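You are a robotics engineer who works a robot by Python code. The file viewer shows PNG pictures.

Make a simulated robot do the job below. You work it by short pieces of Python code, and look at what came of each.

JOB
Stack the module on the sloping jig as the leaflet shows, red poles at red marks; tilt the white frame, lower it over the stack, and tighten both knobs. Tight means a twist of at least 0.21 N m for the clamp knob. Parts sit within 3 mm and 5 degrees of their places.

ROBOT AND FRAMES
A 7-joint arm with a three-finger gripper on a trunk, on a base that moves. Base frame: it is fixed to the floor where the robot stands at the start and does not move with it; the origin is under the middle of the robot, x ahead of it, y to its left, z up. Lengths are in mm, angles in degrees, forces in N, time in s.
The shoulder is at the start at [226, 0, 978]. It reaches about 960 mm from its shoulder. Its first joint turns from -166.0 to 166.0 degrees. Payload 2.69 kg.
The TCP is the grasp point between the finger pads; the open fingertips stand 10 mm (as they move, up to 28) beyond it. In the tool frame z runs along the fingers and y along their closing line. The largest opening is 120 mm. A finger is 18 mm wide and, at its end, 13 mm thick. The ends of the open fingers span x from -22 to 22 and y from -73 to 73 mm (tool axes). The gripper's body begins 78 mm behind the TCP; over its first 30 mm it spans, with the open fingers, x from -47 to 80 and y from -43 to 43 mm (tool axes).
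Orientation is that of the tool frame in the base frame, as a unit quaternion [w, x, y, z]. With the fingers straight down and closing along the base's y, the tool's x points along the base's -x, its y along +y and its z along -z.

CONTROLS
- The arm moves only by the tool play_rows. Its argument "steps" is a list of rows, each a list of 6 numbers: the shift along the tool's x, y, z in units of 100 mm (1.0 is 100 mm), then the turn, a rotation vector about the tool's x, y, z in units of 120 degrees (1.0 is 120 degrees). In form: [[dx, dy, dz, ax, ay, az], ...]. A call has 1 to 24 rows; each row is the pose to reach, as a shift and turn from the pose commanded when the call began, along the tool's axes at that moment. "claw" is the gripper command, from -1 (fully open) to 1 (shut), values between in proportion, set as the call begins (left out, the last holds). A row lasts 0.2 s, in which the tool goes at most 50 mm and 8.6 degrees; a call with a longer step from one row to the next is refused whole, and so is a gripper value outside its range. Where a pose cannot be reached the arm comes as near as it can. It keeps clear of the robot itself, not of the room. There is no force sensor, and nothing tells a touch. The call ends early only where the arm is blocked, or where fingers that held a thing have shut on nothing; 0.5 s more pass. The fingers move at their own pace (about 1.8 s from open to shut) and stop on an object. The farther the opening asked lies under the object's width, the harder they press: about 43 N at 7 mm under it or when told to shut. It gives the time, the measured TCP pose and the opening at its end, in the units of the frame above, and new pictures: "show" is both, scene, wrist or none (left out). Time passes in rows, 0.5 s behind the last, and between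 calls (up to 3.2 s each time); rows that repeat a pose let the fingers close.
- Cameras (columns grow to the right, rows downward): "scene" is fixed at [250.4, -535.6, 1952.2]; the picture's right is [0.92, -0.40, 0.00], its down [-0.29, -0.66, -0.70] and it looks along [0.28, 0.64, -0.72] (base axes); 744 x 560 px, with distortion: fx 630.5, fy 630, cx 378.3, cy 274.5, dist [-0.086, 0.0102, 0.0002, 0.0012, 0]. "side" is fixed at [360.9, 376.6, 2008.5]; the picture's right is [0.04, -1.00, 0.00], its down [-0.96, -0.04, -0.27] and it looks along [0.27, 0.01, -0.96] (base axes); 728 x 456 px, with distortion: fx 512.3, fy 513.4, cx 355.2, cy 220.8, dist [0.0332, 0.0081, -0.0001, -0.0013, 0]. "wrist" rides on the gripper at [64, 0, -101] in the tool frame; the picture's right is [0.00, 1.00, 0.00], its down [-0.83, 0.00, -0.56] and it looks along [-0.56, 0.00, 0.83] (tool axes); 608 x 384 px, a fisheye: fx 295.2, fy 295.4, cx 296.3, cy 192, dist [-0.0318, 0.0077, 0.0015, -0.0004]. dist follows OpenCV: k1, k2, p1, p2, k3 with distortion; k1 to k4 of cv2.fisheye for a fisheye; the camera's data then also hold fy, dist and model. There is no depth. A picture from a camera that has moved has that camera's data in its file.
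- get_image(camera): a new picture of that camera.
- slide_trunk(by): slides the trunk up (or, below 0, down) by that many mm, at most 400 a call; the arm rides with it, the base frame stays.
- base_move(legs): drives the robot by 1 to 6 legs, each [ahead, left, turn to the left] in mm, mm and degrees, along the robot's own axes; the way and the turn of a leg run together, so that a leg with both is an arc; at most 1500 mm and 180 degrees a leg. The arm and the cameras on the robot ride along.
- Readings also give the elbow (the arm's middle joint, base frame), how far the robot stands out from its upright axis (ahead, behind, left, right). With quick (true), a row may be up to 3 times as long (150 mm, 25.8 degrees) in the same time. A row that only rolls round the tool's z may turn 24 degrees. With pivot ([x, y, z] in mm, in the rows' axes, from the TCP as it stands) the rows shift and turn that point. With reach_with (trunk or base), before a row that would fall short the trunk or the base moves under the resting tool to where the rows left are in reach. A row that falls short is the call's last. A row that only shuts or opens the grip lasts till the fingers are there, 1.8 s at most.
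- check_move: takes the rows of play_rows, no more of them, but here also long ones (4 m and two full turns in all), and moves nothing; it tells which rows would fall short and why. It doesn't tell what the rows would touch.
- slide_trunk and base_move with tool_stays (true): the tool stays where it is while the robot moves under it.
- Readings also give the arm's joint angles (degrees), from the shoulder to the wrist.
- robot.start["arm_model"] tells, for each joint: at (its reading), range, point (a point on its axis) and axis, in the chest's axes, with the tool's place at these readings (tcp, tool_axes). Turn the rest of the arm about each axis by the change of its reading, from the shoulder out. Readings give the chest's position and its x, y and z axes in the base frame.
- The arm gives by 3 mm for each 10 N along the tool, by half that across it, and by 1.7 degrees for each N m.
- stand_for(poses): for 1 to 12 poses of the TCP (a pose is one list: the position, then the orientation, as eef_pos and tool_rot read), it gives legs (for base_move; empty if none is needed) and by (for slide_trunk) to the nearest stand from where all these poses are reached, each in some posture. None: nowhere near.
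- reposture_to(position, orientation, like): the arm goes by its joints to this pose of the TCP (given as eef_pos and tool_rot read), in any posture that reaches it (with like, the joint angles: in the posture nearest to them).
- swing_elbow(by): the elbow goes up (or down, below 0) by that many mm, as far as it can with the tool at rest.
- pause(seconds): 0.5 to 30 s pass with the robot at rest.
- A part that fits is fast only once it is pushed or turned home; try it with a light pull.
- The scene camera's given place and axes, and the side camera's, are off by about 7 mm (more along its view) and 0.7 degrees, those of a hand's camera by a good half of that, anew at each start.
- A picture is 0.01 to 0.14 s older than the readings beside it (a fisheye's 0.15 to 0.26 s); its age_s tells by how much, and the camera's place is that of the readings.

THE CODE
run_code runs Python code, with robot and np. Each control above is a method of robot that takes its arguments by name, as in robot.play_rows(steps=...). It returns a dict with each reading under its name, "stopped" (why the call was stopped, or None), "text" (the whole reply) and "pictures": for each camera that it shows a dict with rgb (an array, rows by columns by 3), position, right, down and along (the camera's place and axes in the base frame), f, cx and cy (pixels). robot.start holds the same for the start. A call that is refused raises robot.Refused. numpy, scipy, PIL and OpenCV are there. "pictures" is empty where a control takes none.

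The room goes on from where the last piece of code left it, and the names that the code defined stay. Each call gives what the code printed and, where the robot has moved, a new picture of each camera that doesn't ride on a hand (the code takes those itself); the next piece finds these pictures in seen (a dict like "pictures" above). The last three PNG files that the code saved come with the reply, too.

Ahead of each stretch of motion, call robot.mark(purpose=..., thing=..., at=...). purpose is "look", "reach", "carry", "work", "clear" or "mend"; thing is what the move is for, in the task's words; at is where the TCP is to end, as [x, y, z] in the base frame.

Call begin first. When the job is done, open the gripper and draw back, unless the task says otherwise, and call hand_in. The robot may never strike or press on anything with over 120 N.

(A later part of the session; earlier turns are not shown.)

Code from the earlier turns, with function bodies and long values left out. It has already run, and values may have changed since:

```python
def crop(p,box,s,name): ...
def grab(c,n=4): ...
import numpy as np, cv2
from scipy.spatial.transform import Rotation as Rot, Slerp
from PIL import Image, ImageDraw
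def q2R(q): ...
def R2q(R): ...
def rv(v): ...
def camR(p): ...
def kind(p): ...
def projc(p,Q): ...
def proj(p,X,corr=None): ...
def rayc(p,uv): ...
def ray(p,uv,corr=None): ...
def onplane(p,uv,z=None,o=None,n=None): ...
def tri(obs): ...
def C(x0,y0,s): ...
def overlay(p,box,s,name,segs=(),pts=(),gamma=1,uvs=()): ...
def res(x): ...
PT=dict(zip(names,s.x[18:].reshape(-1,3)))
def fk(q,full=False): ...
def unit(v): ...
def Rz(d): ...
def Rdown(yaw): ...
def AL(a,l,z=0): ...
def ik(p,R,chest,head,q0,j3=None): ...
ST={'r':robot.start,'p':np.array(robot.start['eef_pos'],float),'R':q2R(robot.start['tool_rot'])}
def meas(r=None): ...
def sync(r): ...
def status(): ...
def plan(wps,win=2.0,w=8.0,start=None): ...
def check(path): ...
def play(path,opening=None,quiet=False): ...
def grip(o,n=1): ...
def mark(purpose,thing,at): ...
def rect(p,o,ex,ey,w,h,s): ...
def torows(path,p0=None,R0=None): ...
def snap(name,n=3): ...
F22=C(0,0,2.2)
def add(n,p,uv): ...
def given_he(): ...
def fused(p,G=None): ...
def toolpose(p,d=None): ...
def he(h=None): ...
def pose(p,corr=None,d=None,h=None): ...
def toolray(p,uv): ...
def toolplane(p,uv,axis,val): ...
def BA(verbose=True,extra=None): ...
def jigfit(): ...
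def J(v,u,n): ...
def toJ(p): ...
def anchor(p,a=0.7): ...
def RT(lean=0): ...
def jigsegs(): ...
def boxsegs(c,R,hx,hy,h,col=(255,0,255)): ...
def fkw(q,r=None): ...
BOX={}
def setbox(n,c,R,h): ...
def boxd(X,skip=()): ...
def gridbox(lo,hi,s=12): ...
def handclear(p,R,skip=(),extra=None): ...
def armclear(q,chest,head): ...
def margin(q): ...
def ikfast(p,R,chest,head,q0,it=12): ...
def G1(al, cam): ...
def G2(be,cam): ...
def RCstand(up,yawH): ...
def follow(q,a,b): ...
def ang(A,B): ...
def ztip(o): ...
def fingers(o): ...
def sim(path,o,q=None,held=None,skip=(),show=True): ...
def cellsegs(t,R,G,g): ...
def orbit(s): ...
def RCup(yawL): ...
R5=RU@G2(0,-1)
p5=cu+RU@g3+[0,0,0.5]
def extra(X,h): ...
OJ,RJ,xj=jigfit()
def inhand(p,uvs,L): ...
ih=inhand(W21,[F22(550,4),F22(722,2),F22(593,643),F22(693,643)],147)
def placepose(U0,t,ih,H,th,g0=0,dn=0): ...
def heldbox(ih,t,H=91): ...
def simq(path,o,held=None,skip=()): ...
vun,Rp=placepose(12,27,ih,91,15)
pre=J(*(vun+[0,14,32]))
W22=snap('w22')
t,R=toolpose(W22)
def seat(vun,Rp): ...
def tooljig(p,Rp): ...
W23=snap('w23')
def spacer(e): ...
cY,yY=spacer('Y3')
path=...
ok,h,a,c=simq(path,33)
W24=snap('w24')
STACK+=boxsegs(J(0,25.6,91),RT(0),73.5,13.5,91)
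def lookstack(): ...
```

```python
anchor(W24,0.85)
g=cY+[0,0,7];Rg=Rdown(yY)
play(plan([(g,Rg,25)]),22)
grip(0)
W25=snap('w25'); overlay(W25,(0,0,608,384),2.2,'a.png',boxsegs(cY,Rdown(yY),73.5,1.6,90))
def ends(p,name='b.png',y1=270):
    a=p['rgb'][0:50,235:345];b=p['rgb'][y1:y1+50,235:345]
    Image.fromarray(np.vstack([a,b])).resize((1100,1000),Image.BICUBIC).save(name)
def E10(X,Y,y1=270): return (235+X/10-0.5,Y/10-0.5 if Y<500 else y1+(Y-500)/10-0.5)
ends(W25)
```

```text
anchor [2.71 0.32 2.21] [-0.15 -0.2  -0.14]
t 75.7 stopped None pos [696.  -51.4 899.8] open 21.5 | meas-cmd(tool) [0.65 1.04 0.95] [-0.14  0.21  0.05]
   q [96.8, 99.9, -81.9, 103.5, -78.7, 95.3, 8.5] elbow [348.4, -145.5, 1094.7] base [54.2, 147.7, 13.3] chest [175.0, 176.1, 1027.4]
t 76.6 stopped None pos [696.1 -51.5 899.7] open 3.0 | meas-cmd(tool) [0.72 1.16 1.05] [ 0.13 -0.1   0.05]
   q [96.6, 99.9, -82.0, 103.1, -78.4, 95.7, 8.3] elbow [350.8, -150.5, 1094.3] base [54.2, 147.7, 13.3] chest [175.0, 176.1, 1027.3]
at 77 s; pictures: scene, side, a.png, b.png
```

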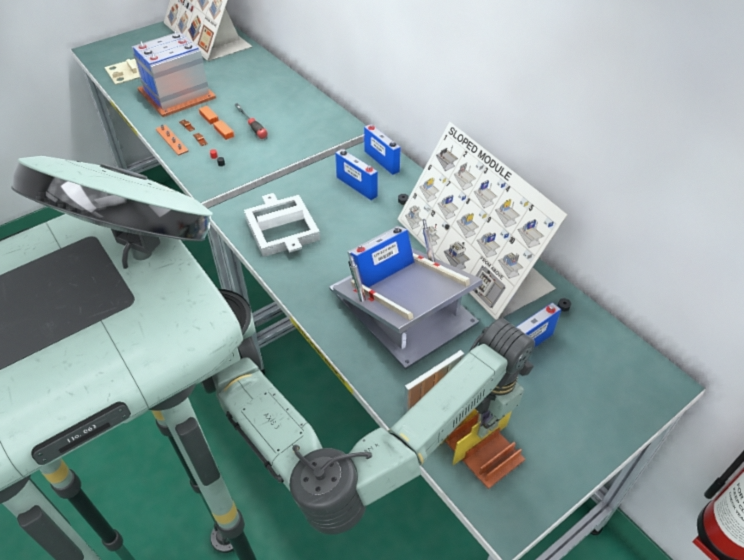

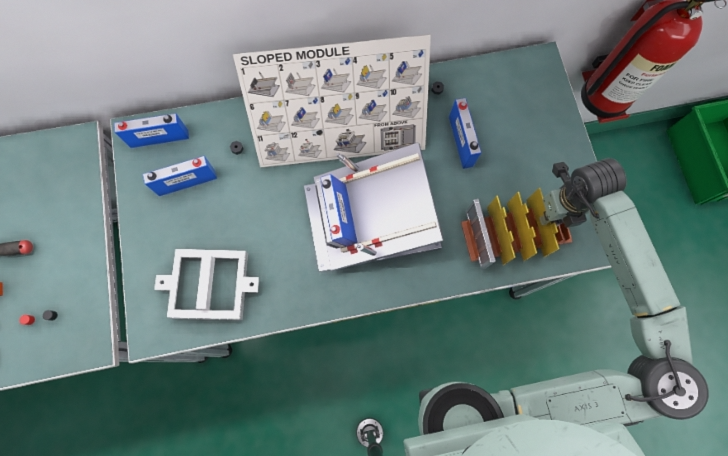

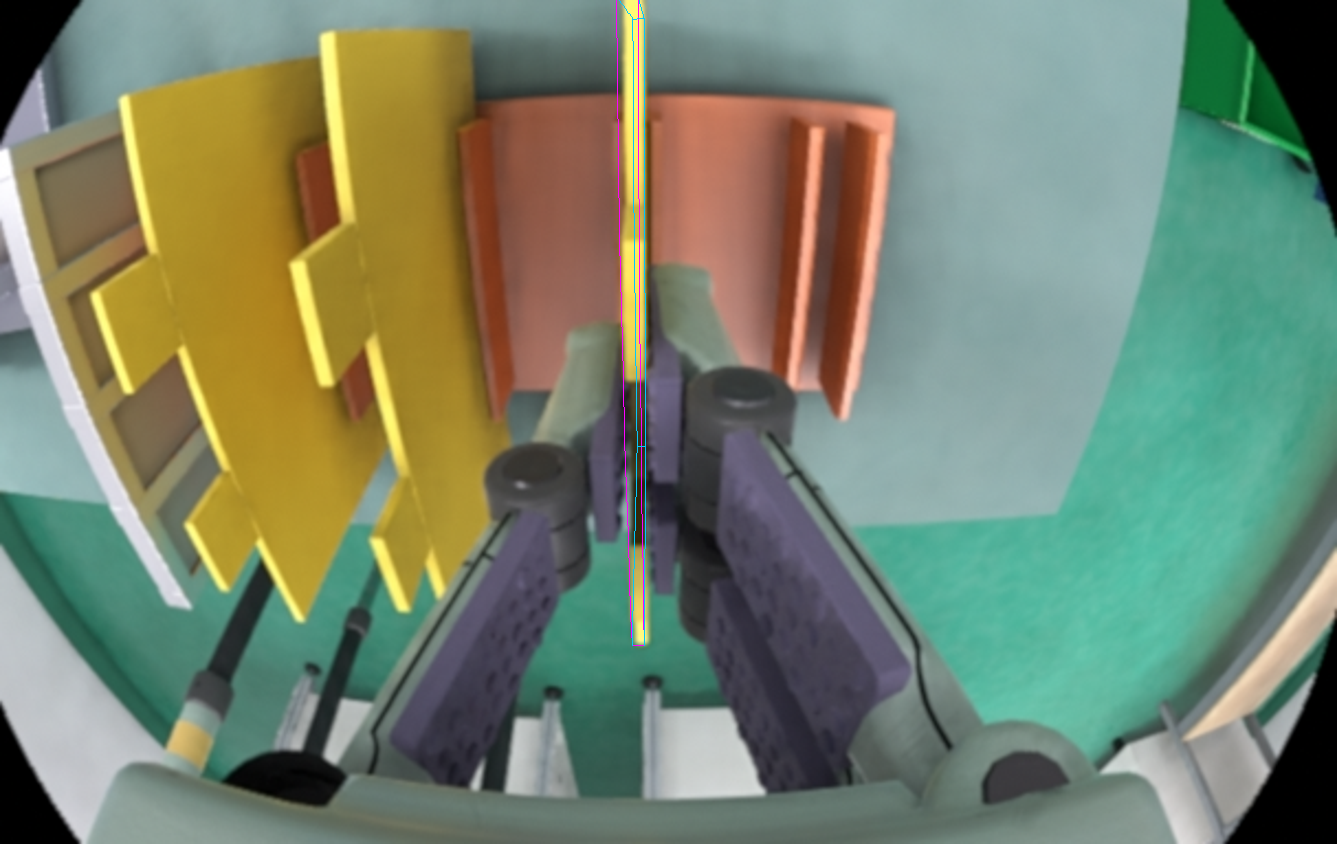

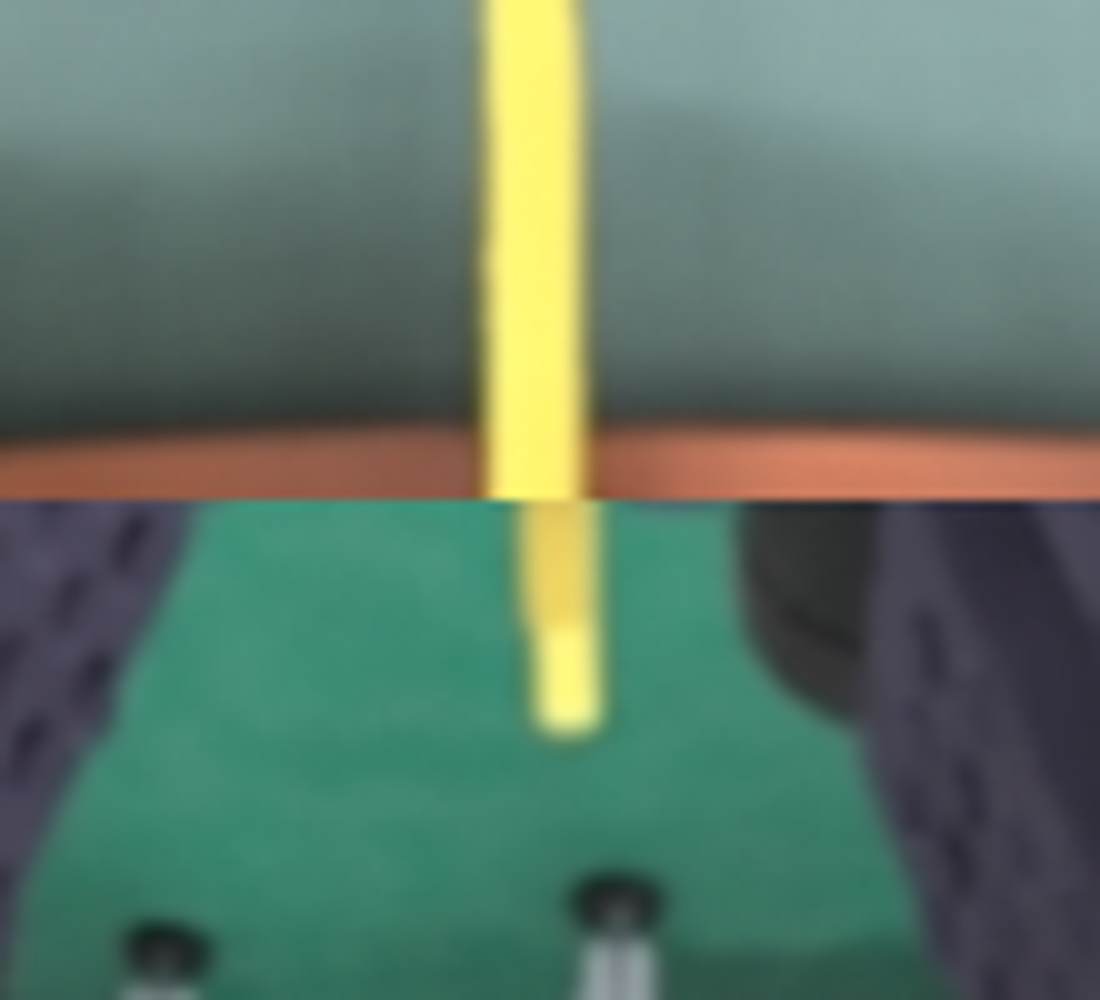

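```python
z_=toolpose(W25)[0][2]-cY[2]; x_=toolplane(W25,E10(568,738),2,z_)[0]+73.4; print(z_,x_,toolplane(W25,[F22(633,238),F22(635,380)],2,z_-19.7))
ih=np.array([x_,0,z_]);U0=39.2
vun,Rp=placepose(U0,3,ih,89.5,16.5,0.7);print(vun)
def carrypath(g,Rg,vun,Rp,up=140,mid=None):
    w=[(g+[0,0,35],Rg,22),(g+[0,0,up],Rg,45)]+(mid or [(J(0,285,140),RT(19),48)])
    return plan(w+[(J(*(vun+[0,45,40])),Rp,45),(J(*(vun+[0,14,32])),Rp,22)])
BOX.pop('Y3')
path=carrypath(g,Rg,vun,Rp,150)
ok,h,a,c=simq(path,3,heldbox(ih,3),skip=('rack',))
assert ok and h>20 and a>30 and min(c[2:])>=10
mark('carry','spacer',J(*vun))
play(path)
W26=snap('w26'); tooljig(W26,Rp); print(toJ(ST['p']))
overlay(W26,(0,0,608,384),2.2,'a.png',jigsegs()+STACK)
```

```text
6.029278145382591 0.6052819371011253 [[ 40.1    0.09 -13.67]
 [ 18.13   0.1  -13.67]]
[-0.61 68.47 92.02]
hand [30, 33, 35, 59, 92, 110, 117, 122, 132, 123, 117, 110, 103, 102, 74, 43, 27, 22] 
arm [100, 115, 143, 182, 219, 238, 245, 249, 248, 241, 240, 231, 217, 187, 163, 147, 139, 136] 
held [9, 24, 46, 46, 45, 44, 49, 52, 74, 77, 46, 28, 26, 24, 21, 18, 14, 13] 
q [ 40. 101. -82.  93. -78.  95.   6.] [ 97. 117. -70. 103. -62. 106.  64.]
18 rows: every row is in reach
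t 80.8 stopped None pos [696.  399.8 993.4] open 3.0 | meas-cmd(tool) [-1.62  0.21 -0.28] [ 0.05 -0.05 -0.16]
   q [40.9, 113.0, -78.6, 100.7, -67.1, 100.1, 63.4] elbow [581.6, 79.3, 1172.5] base [54.2, 147.7, 13.3] chest [175.0, 176.2, 1027.3]
tool in jig [ -2.67  82.95 123.93] [ 0.07 -0.06 -0.14] fk [ -2.98  81.11 122.87] [ 0.1  -0.04 -0.18]
[ -0.61  82.47 124.02]
at 81 s; pictures: scene, side, a.png
```

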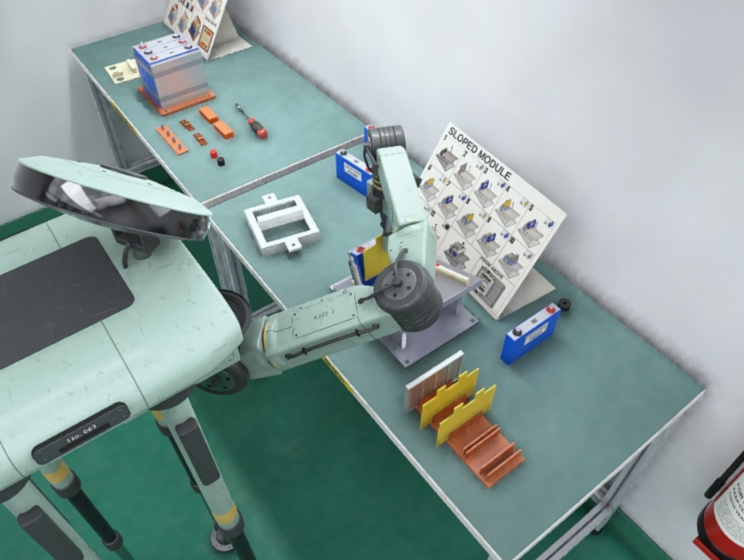

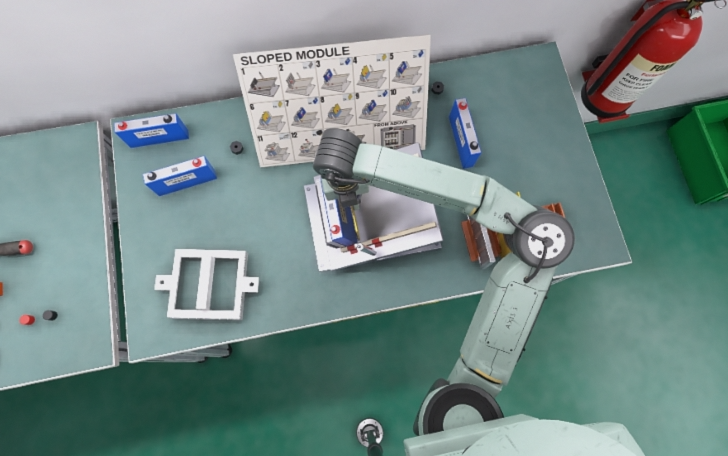

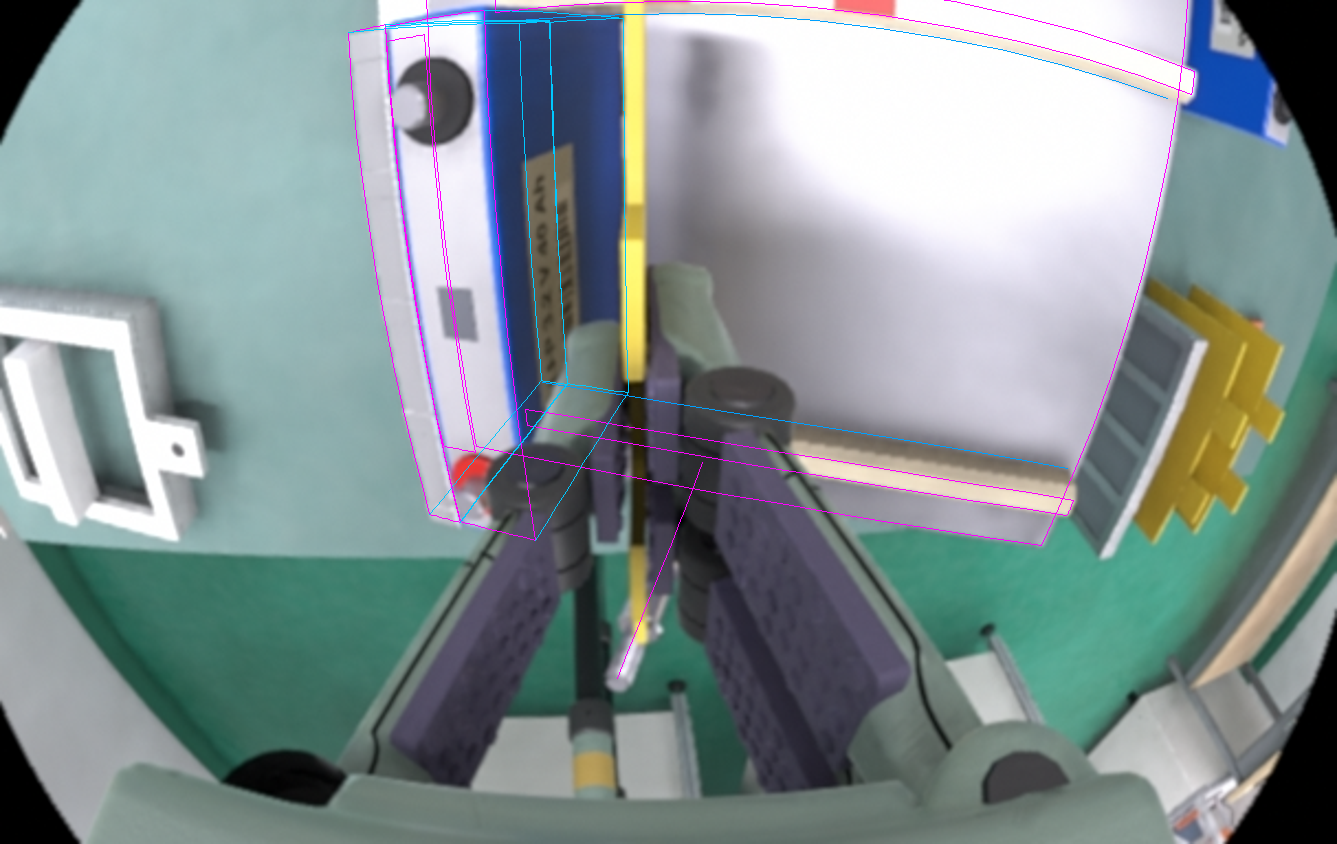

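```python
anchor(W26,0.75)
seat(vun,Rp)
W27=snap('w27'); tooljig(W27,Rp)
overlay(W27,(0,0,608,384),2.2,'a.png',jigsegs()+STACK)
```

```text
anchor [-1.9  -0.93  0.09] [0.05 0.09 0.13]
t 82.3 stopped None pos [699.  402.3 960. ] open 3.0 | meas-cmd(tool) [ 1.87  0.73 -2.27] [-0.06 -0.06 -0.04]
   q [40.6, 110.9, -81.6, 102.7, -69.7, 97.4, 64.5] elbow [585.4, 76.4, 1160.8] base [54.2, 147.7, 13.3] chest [174.9, 176.0, 1027.4]
tool in jig [ 0.54 68.85 93.66] [-0.07 -0.1  -0.07] fk [-0.32 68.07 92.  ] [-0.14 -0.06  0.04]
at 82 s; pictures: scene, side, a.png
```

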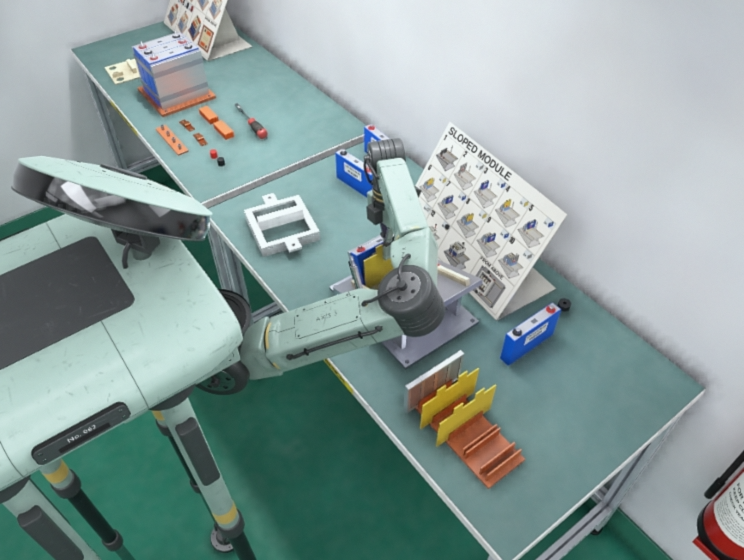

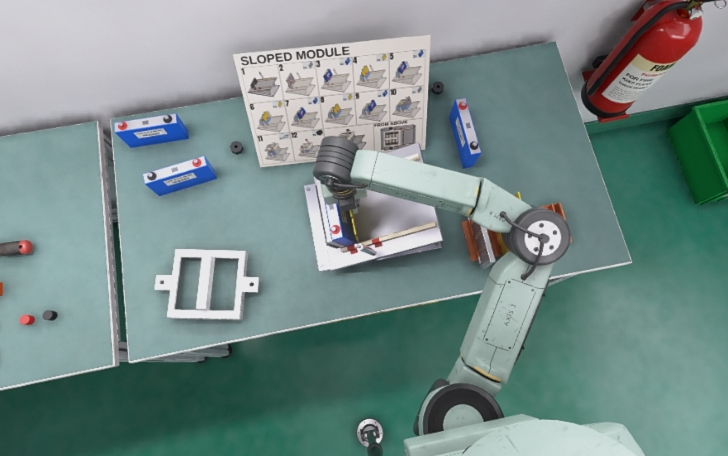

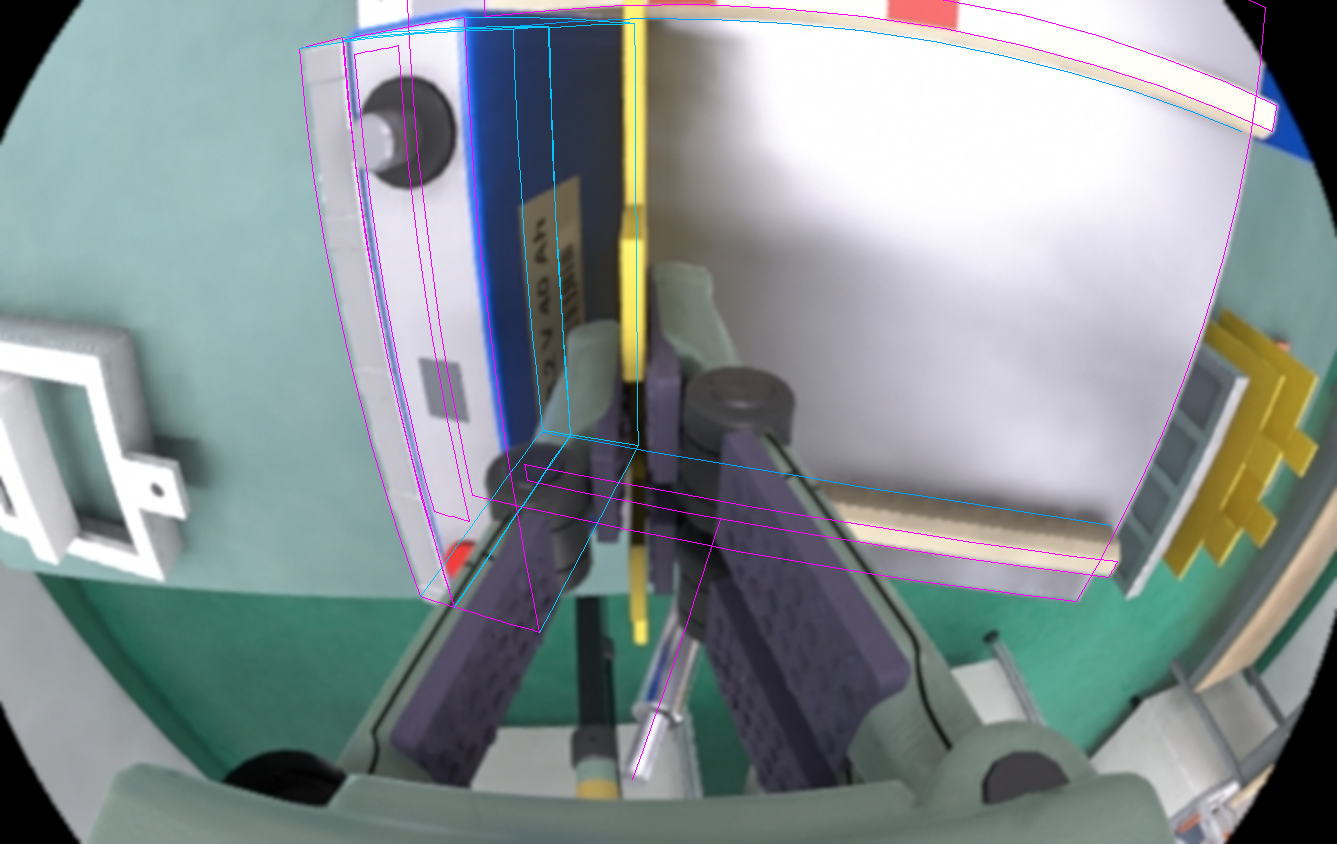

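```python
def withdraw(vun,Rp,o,thing):
    mark('clear',thing,J(*(vun+[0,4,42])))
    grip(o); play(plan([(J(*(vun+[0,-0.5,27])),Rp,10),(J(*(vun+[0,4,42])),Rp,20)],win=1.5))
withdraw(vun,Rp,13,'spacer')
STACK+=boxsegs(J(0,40.7,89.5),RT(0),73.5,1.5,89.5); setbox('stack',J(0,21,55),RJ,[74,21,55])
W28=snap('w28'); overlay(W28,(0,0,608,384),2.2,'a.png',STACK[-12:])
cD=np.mean([PT['D_t%d'%i] for i in (1,2,3,4)],0); d=PT['D_t3']+PT['D_t4']-PT['D_t1']-PT['D_t2']; yD=np.degrees(np.arctan2(d[1],d[0])); print(cD,yD)
path=plan([(J(10,230,115),RT(21),48),(cD+AL(-15,10,115),Rdown(yD),48),(cD+[0,0,78],Rdown(yD),30)])
ok,h,a,c=simq(path,50)
```

```text
t 82.9 stopped None pos [697.3 403.1 957.6] open 12.6 | meas-cmd(tool) [ 0.39 -0.62  0.03] [-0.29 -0.09  0.07]
   q [40.5, 110.8, -81.8, 103.0, -69.8, 97.2, 64.8] elbow [586.4, 75.9, 1163.0] base [54.2, 147.7, 13.3] chest [175.0, 176.1, 1027.2]
t 84.3 stopped None pos [696.4 412.6 997.7] open 12.6 | meas-cmd(tool) [1.66 0.64 1.2 ] [-0.17 -0.08  0.07]
   q [38.7, 113.8, -79.1, 99.2, -66.6, 100.3, 64.2] elbow [585.2, 90.7, 1179.7] base [54.2, 147.7, 13.3] chest [175.0, 176.1, 1027.3]
[919.73 124.72 888.79] 13.276283037623609
hand [8, 28, 71, 75, 68, 60, 50, 63, 76, 60, 45, 39] 
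arm [137, 151, 168, 185, 186, 183, 177, 170, 156, 141, 131, 127] 
held [] 
q [ 40. 105. -87.  53. -80. 102.   7.] [ 58. 112. -71. 100. -67. 106.  64.]
12 rows: every row is in reach
at 84 s; pictures: scene, side, a.png
```

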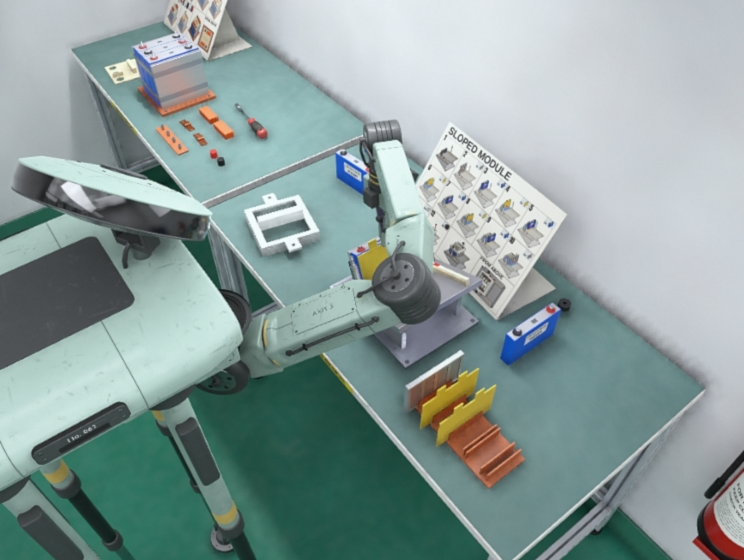

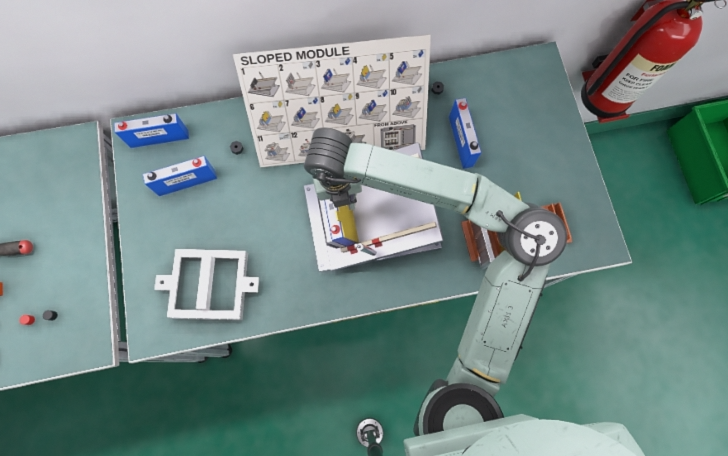

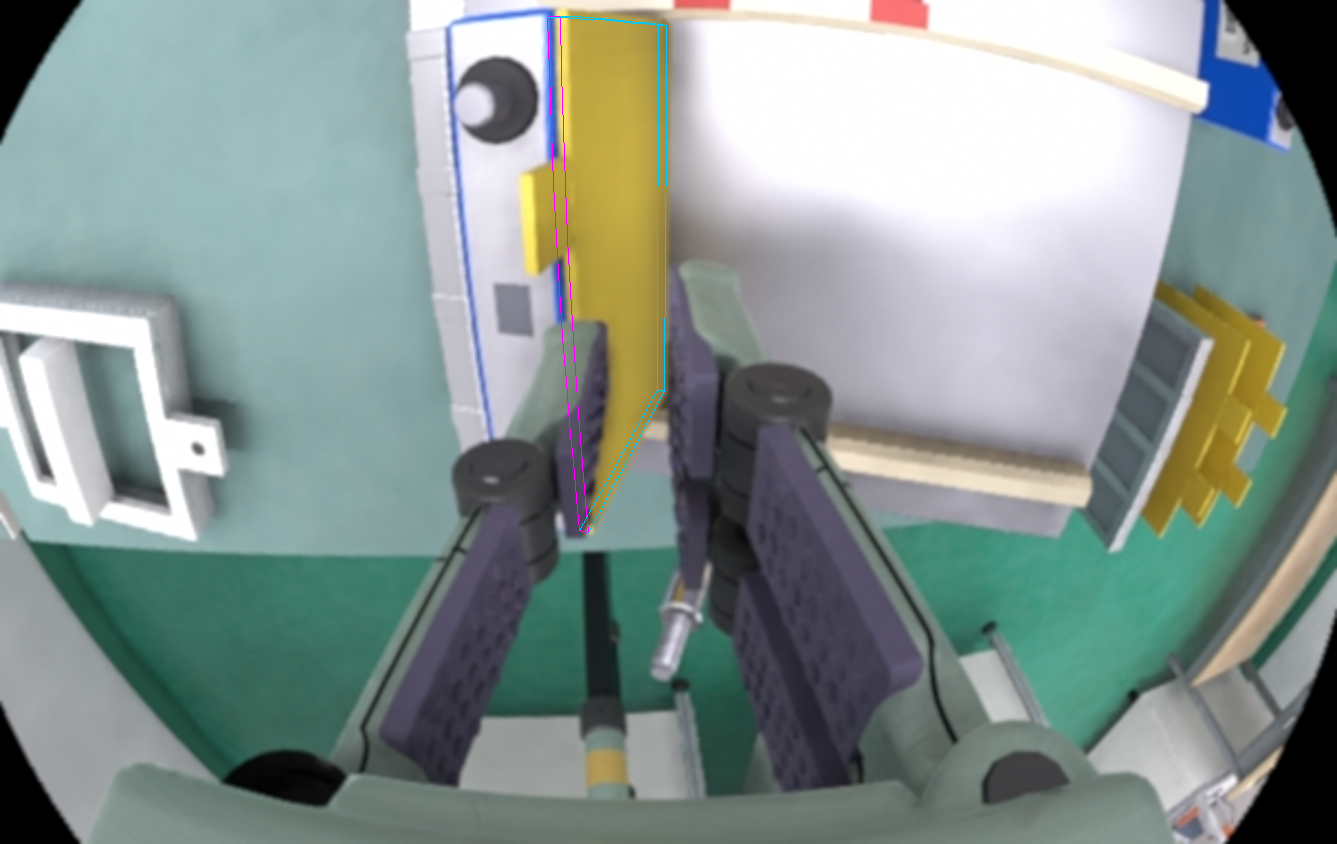

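```python
mark('reach','cell',cD+[0,0,7])
play(path,52)
W29=snap('w29'); overlay(W29,(0,0,608,384),2.2,'a.png',boxsegs(cD,Rdown(yD),73.5,13.5,91)); ends(W29,'b.png',185)
```

```text
t 87.2 stopped None pos [920.  126.  965.5] open 52.1 | meas-cmd(tool) [ 0.55 -1.18  1.29] [-0.01  0.11 -0.05]
   q [47.6, 103.6, -84.0, 54.0, -82.4, 102.6, 8.1] elbow [581.2, 31.4, 1116.1] base [54.2, 147.7, 13.3] chest [175.3, 176.8, 1028.7]
at 87 s; pictures: scene, side, a.png, b.png
```

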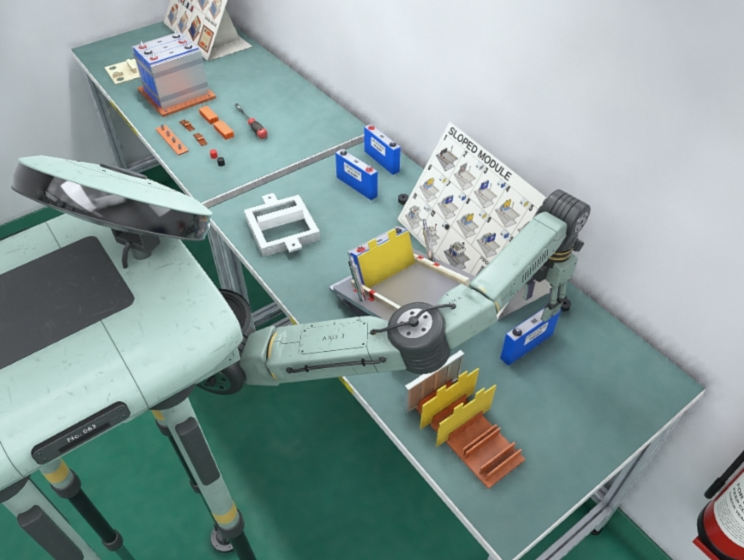

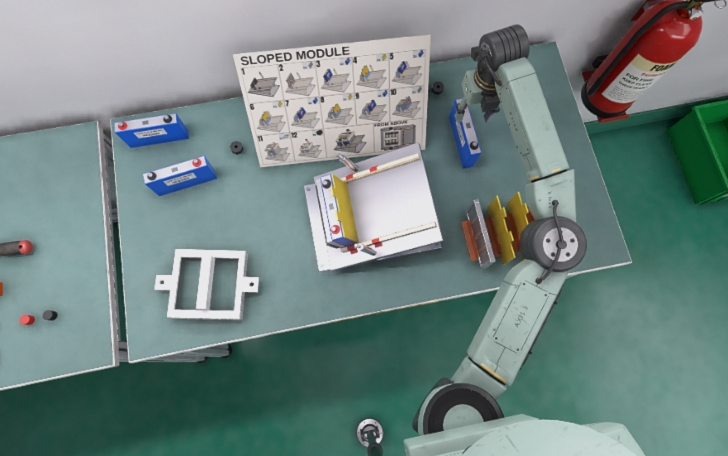

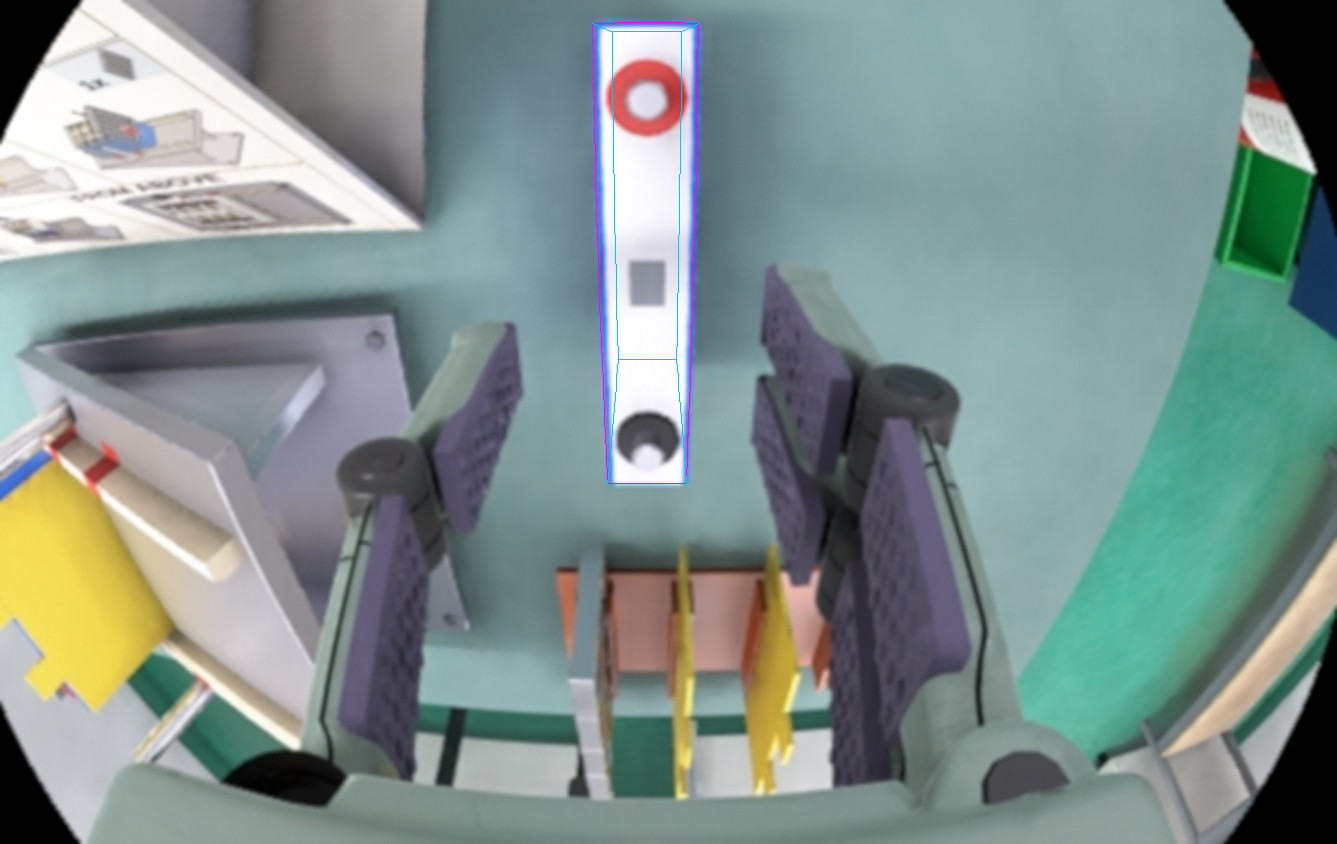

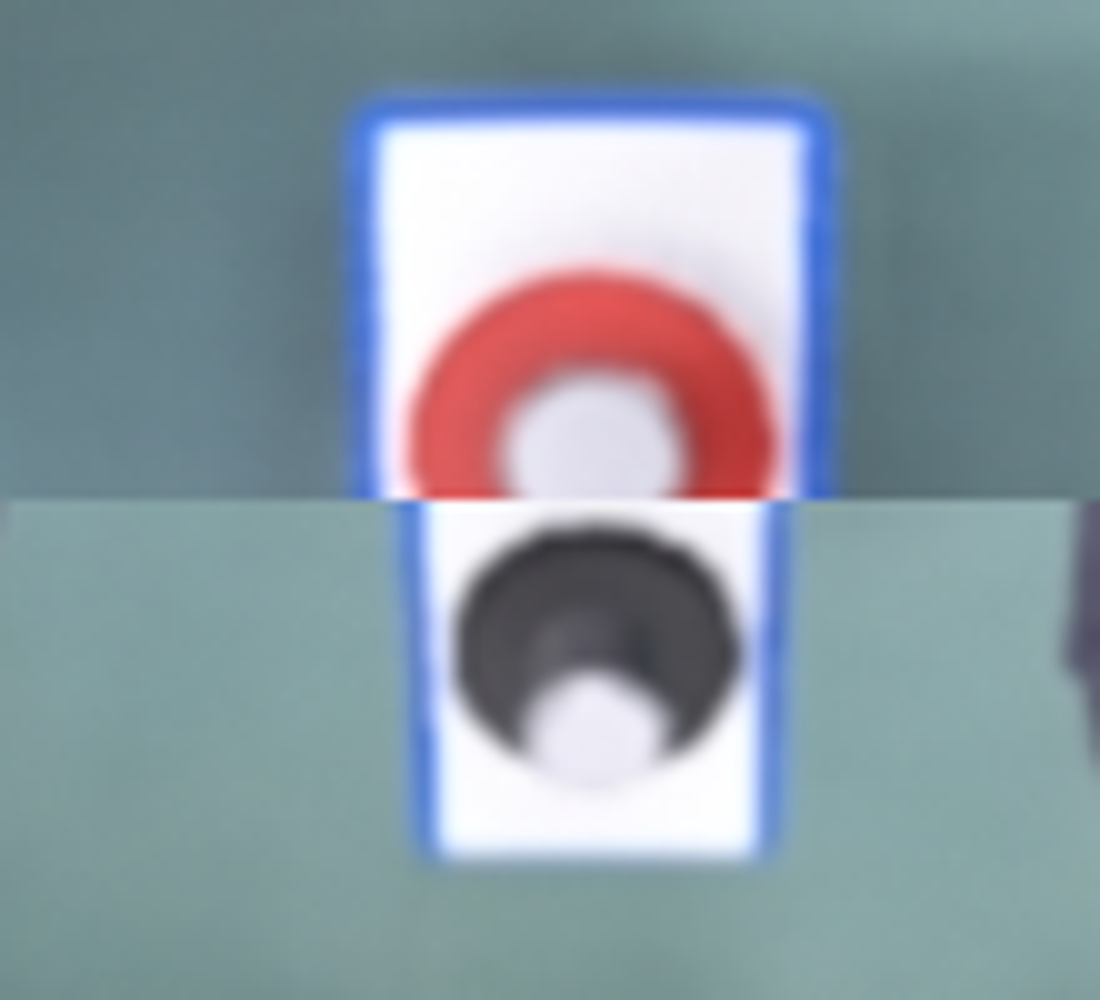

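```python
anchor(W29,0.7)
g=np.r_[cD[:2],896.3];Rg=Rdown(yD)
play(plan([(g,Rg,22)]),44)
def gripcell():
    r=grip(25); assert 25.5<r['opening']<29; grip(19)
gripcell()
W30=snap('w30'); overlay(W30,(0,0,608,384),2.2,'a.png'); ends(W30)
```

```text
anchor [ 0.34  1.41 -1.1 ] [-0.03 -0.16  0.03]
t 88.8 stopped None pos [920.8 122.9 894.7] open 43.9 | meas-cmd(tool) [0.62 2.02 1.6 ] [-0.03  0.23 -0.05]
   q [50.3, 98.3, -86.4, 59.8, -84.7, 97.1, 10.3] elbow [577.8, 14.5, 1085.0] base [54.2, 147.7, 13.3] chest [175.3, 176.8, 1028.7]
t 89.6 stopped None pos [919.7 124.1 897.3] open 27.3 | meas-cmd(tool) [-0.17  0.6  -1.  ] [-0.03  0.23 -0.05]
   q [50.2, 98.4, -86.4, 59.8, -84.6, 97.2, 10.3] elbow [581.2, 14.0, 1083.0] base [54.2, 147.7, 13.3] chest [175.2, 176.8, 1028.7]
t 90.5 stopped None pos [919.7 124.  897.2] open 26.8 | meas-cmd(tool) [-0.2  0.7 -0.9] [-0.03  0.23 -0.05]
   q [50.2, 98.4, -86.4, 59.7, -84.6, 97.2, 10.2] elbow [581.2, 14.0, 1083.0] base [54.2, 147.7, 13.3] chest [175.0, 176.9, 1028.7]
at 91 s; pictures: scene, side, a.png, b.png
```

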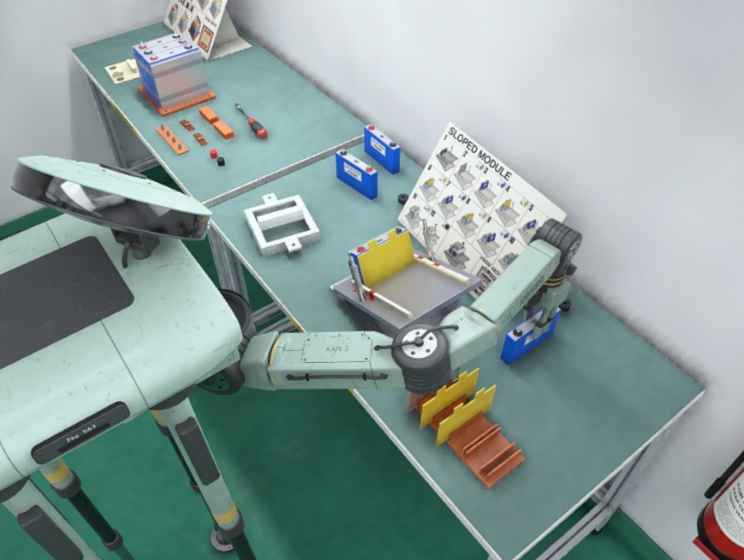

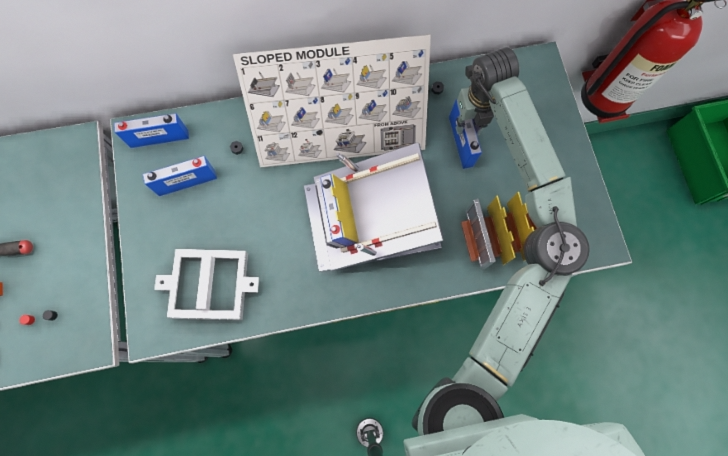

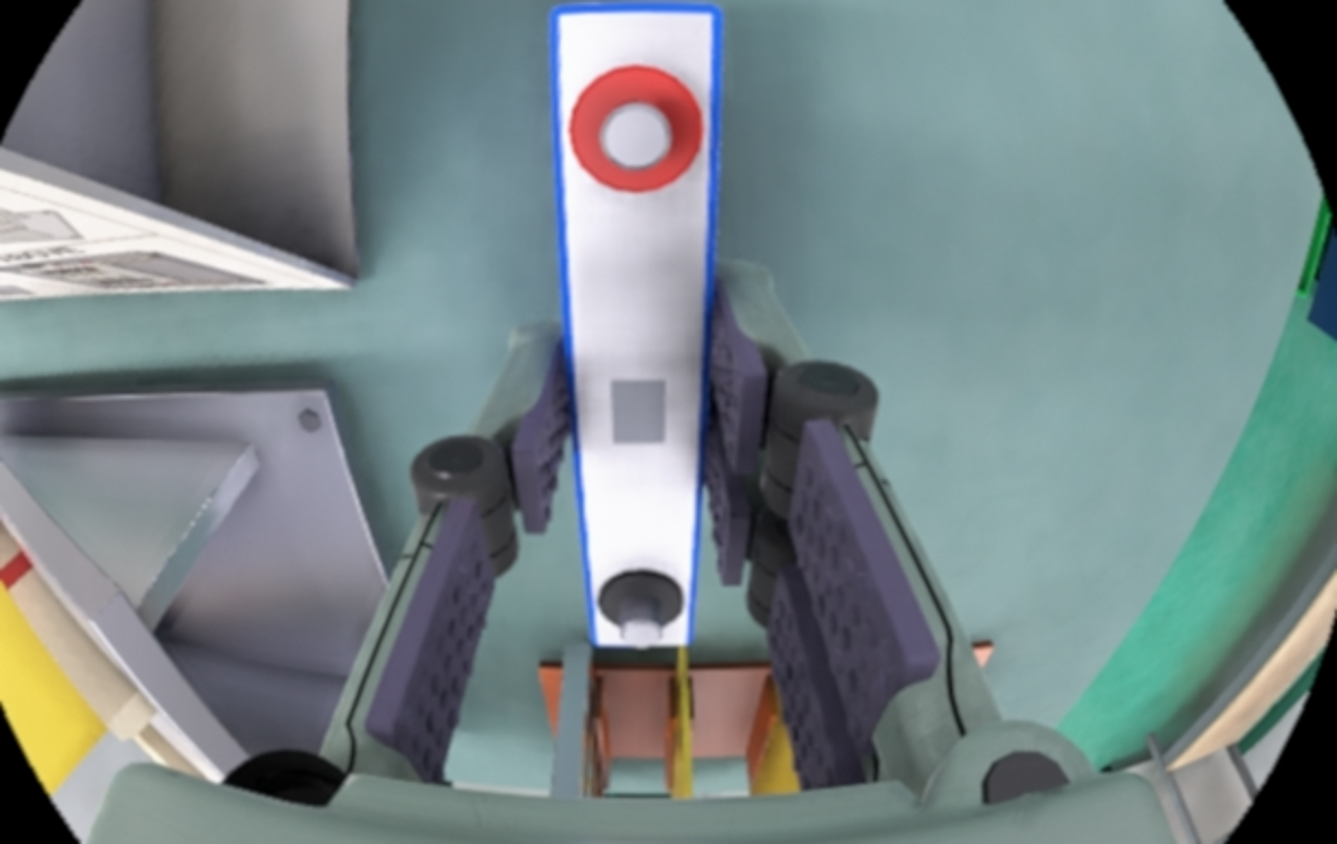

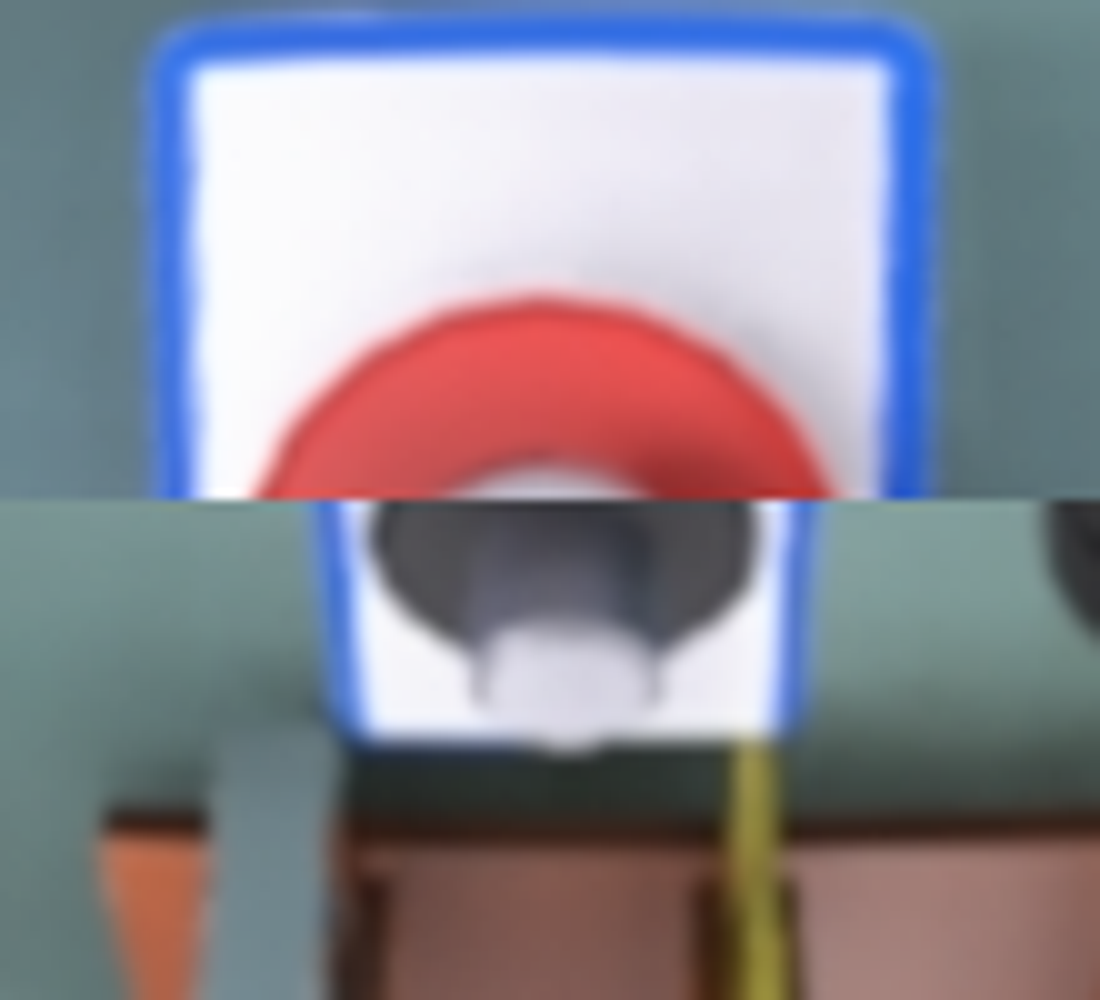

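```python
ih=inhand(W30,[E10(142,22),E10(940,16),E10(335,752),E10(803,750)],147.5); xq=toolplane(W30,F22(638.5,411.5),2,ih[2]); print(ih,xq); ih[0]=xq[0]; ih[1]=0
U0=42.4; vun,Rp=placepose(U0,27,ih,91,15);print(vun)
BOX.pop('D')
path=plan([(g+[0,0,35],Rg,22),(g+AL(-50,0,150),Rg,45),(J(25,285,142),RT(19),45),(J(*(vun+[0,55,40])),Rp,45),(J(*(vun+[0,14,32])),Rp,22)])
ok,h,a,c=simq(path,27,heldbox(ih,27))
assert ok and h>15 and a>30 and min(c[2:])>=10
mark('carry','cell',J(*vun))
play(path)
W31=snap('w31'); tooljig(W31,Rp); print(toJ(ST['p']))
overlay(W31,(0,0,608,384),2.2,'a.png',jigsegs()+STACK)
```

```text
[[ 73.44 -13.04   5.87]
 [ 73.35  13.5    5.87]
 [-74.23 -13.58   5.87]
 [-73.97  13.63   5.87]]
[-0.35  0.13  5.87] [0.14 0.12 5.87]
[-0.14 80.51 97.06]
hand [60, 65, 75, 92, 116, 125, 111, 102, 106, 103, 96, 98, 65, 39, 25, 20] 
arm [101, 107, 124, 150, 174, 192, 205, 216, 223, 223, 213, 186, 167, 152, 142, 138] 
held [4, 20, 48, 76, 72, 66, 73, 56, 36, 30, 26, 24, 21, 18, 15, 14] 
q [ 41.  99. -87.  58. -84.  97.  10.] [ 59. 116. -73. 100. -65. 108.  63.]
16 rows: every row is in reach
t 94.2 stopped None pos [ 699.6  389.3 1003.2] open 26.8 | meas-cmd(tool) [-0.96  1.9  -0.87] [-0.04 -0.24  0.05]
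   q [41.6, 115.3, -79.0, 99.8, -65.9, 100.9, 62.0] elbow [570.7, 77.2, 1187.7] base [54.2, 147.7, 13.3] chest [175.1, 175.9, 1027.3]
tool in jig [ -1.43  96.08 129.54] [-0.05 -0.19  0.09] fk [ -2.28  94.64 129.46] [ 0.03 -0.05  0.01]
[ -0.14  94.51 129.06]
at 94 s; pictures: scene, side, a.png
```

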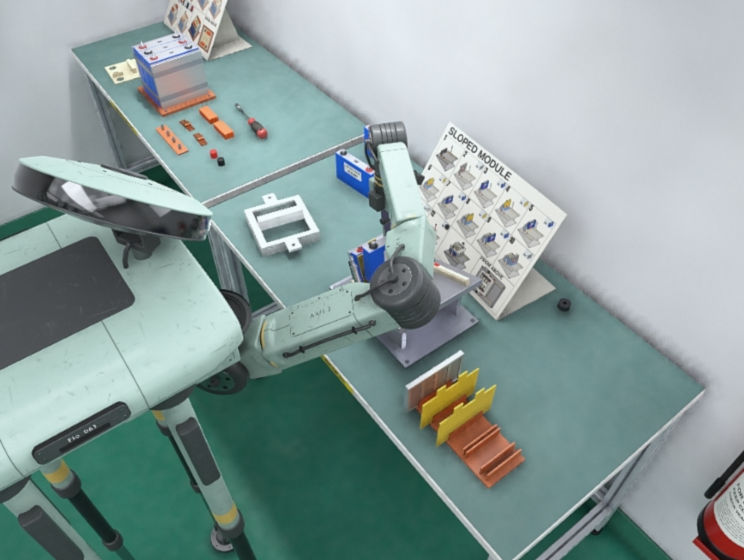

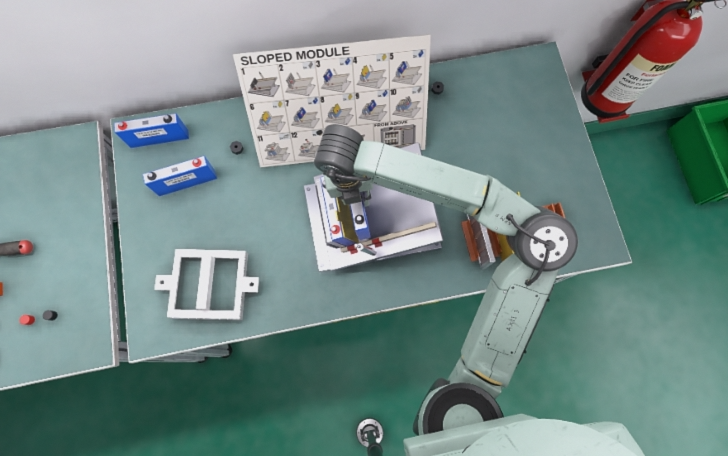

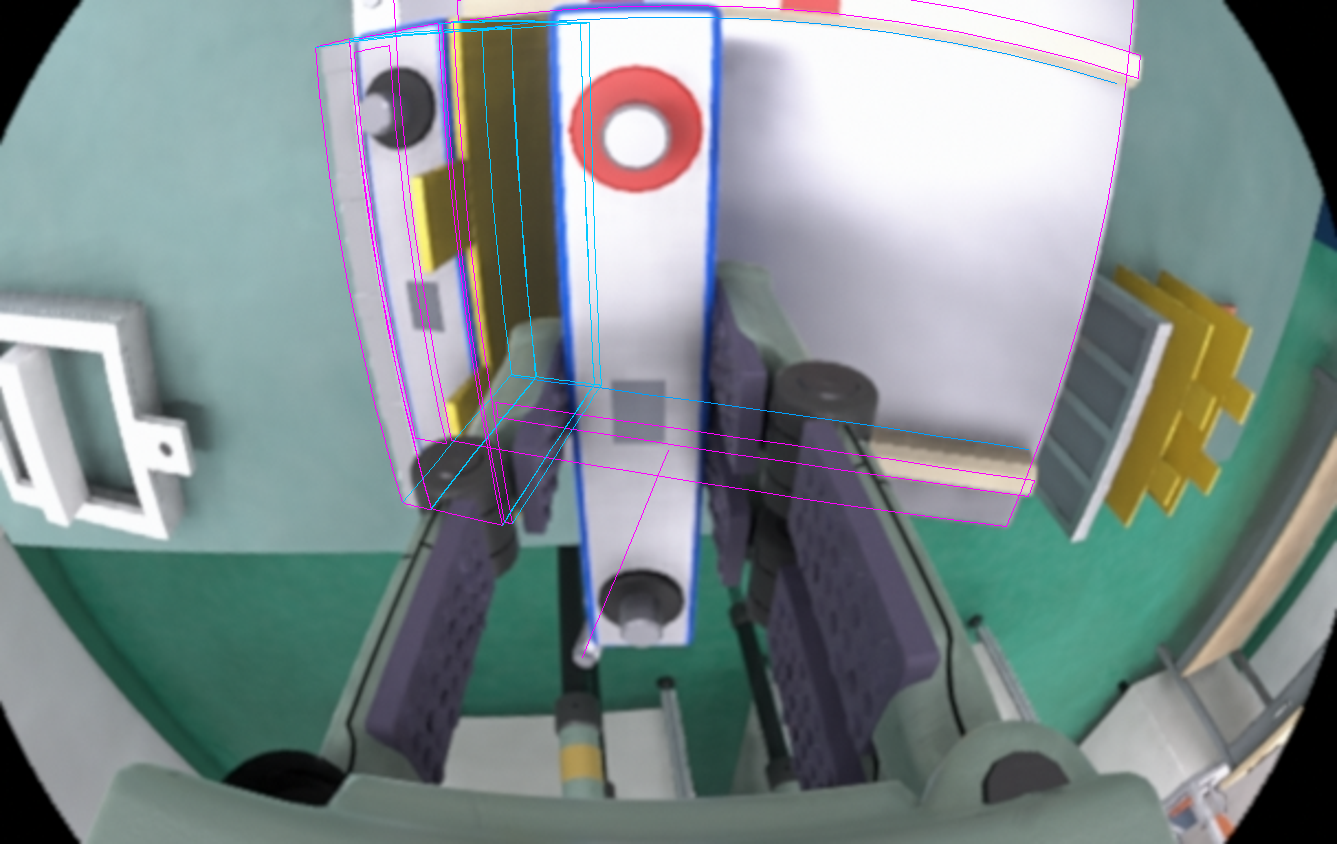

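```python
def anchor2(p,a=0.7,off=(-0.2,-0.2,-0.7)):
    t,R=toolpose(p); f,Rf=fkw(p['q']); t=(t+f+off)/2; e=t-ST['p']; print('anchor',e); ST['p']=ST['p']+a*e
anchor2(W31,0.65)
vun=vun+[0,0.3,0.5]
seat(vun,Rp)
W32=snap('w32'); tooljig(W32,Rp); print(vun)
overlay(W32,(0,0,608,384),2.2,'a.png',jigsegs()+STACK[-12:])
```

```text
anchor [-1.28 -1.15  0.96]
t 96.0 stopped None pos [700.2 392.5 969.6] open 26.8 | meas-cmd(tool) [ 0.35  1.08 -2.22] [-0.76  0.03  0.06]
   q [41.1, 113.3, -82.1, 102.2, -68.6, 98.2, 63.4] elbow [582.1, 77.5, 1170.2] base [54.2, 147.7, 13.3] chest [174.8, 175.6, 1027.4]
tool in jig [-0.64 82.12 99.19] [-0.73  0.01  0.08] fk [-0.62 80.87 97.86] [-0.59  0.06  0.09]
[-0.14 80.81 97.56]
at 96 s; pictures: scene, side, a.png
```

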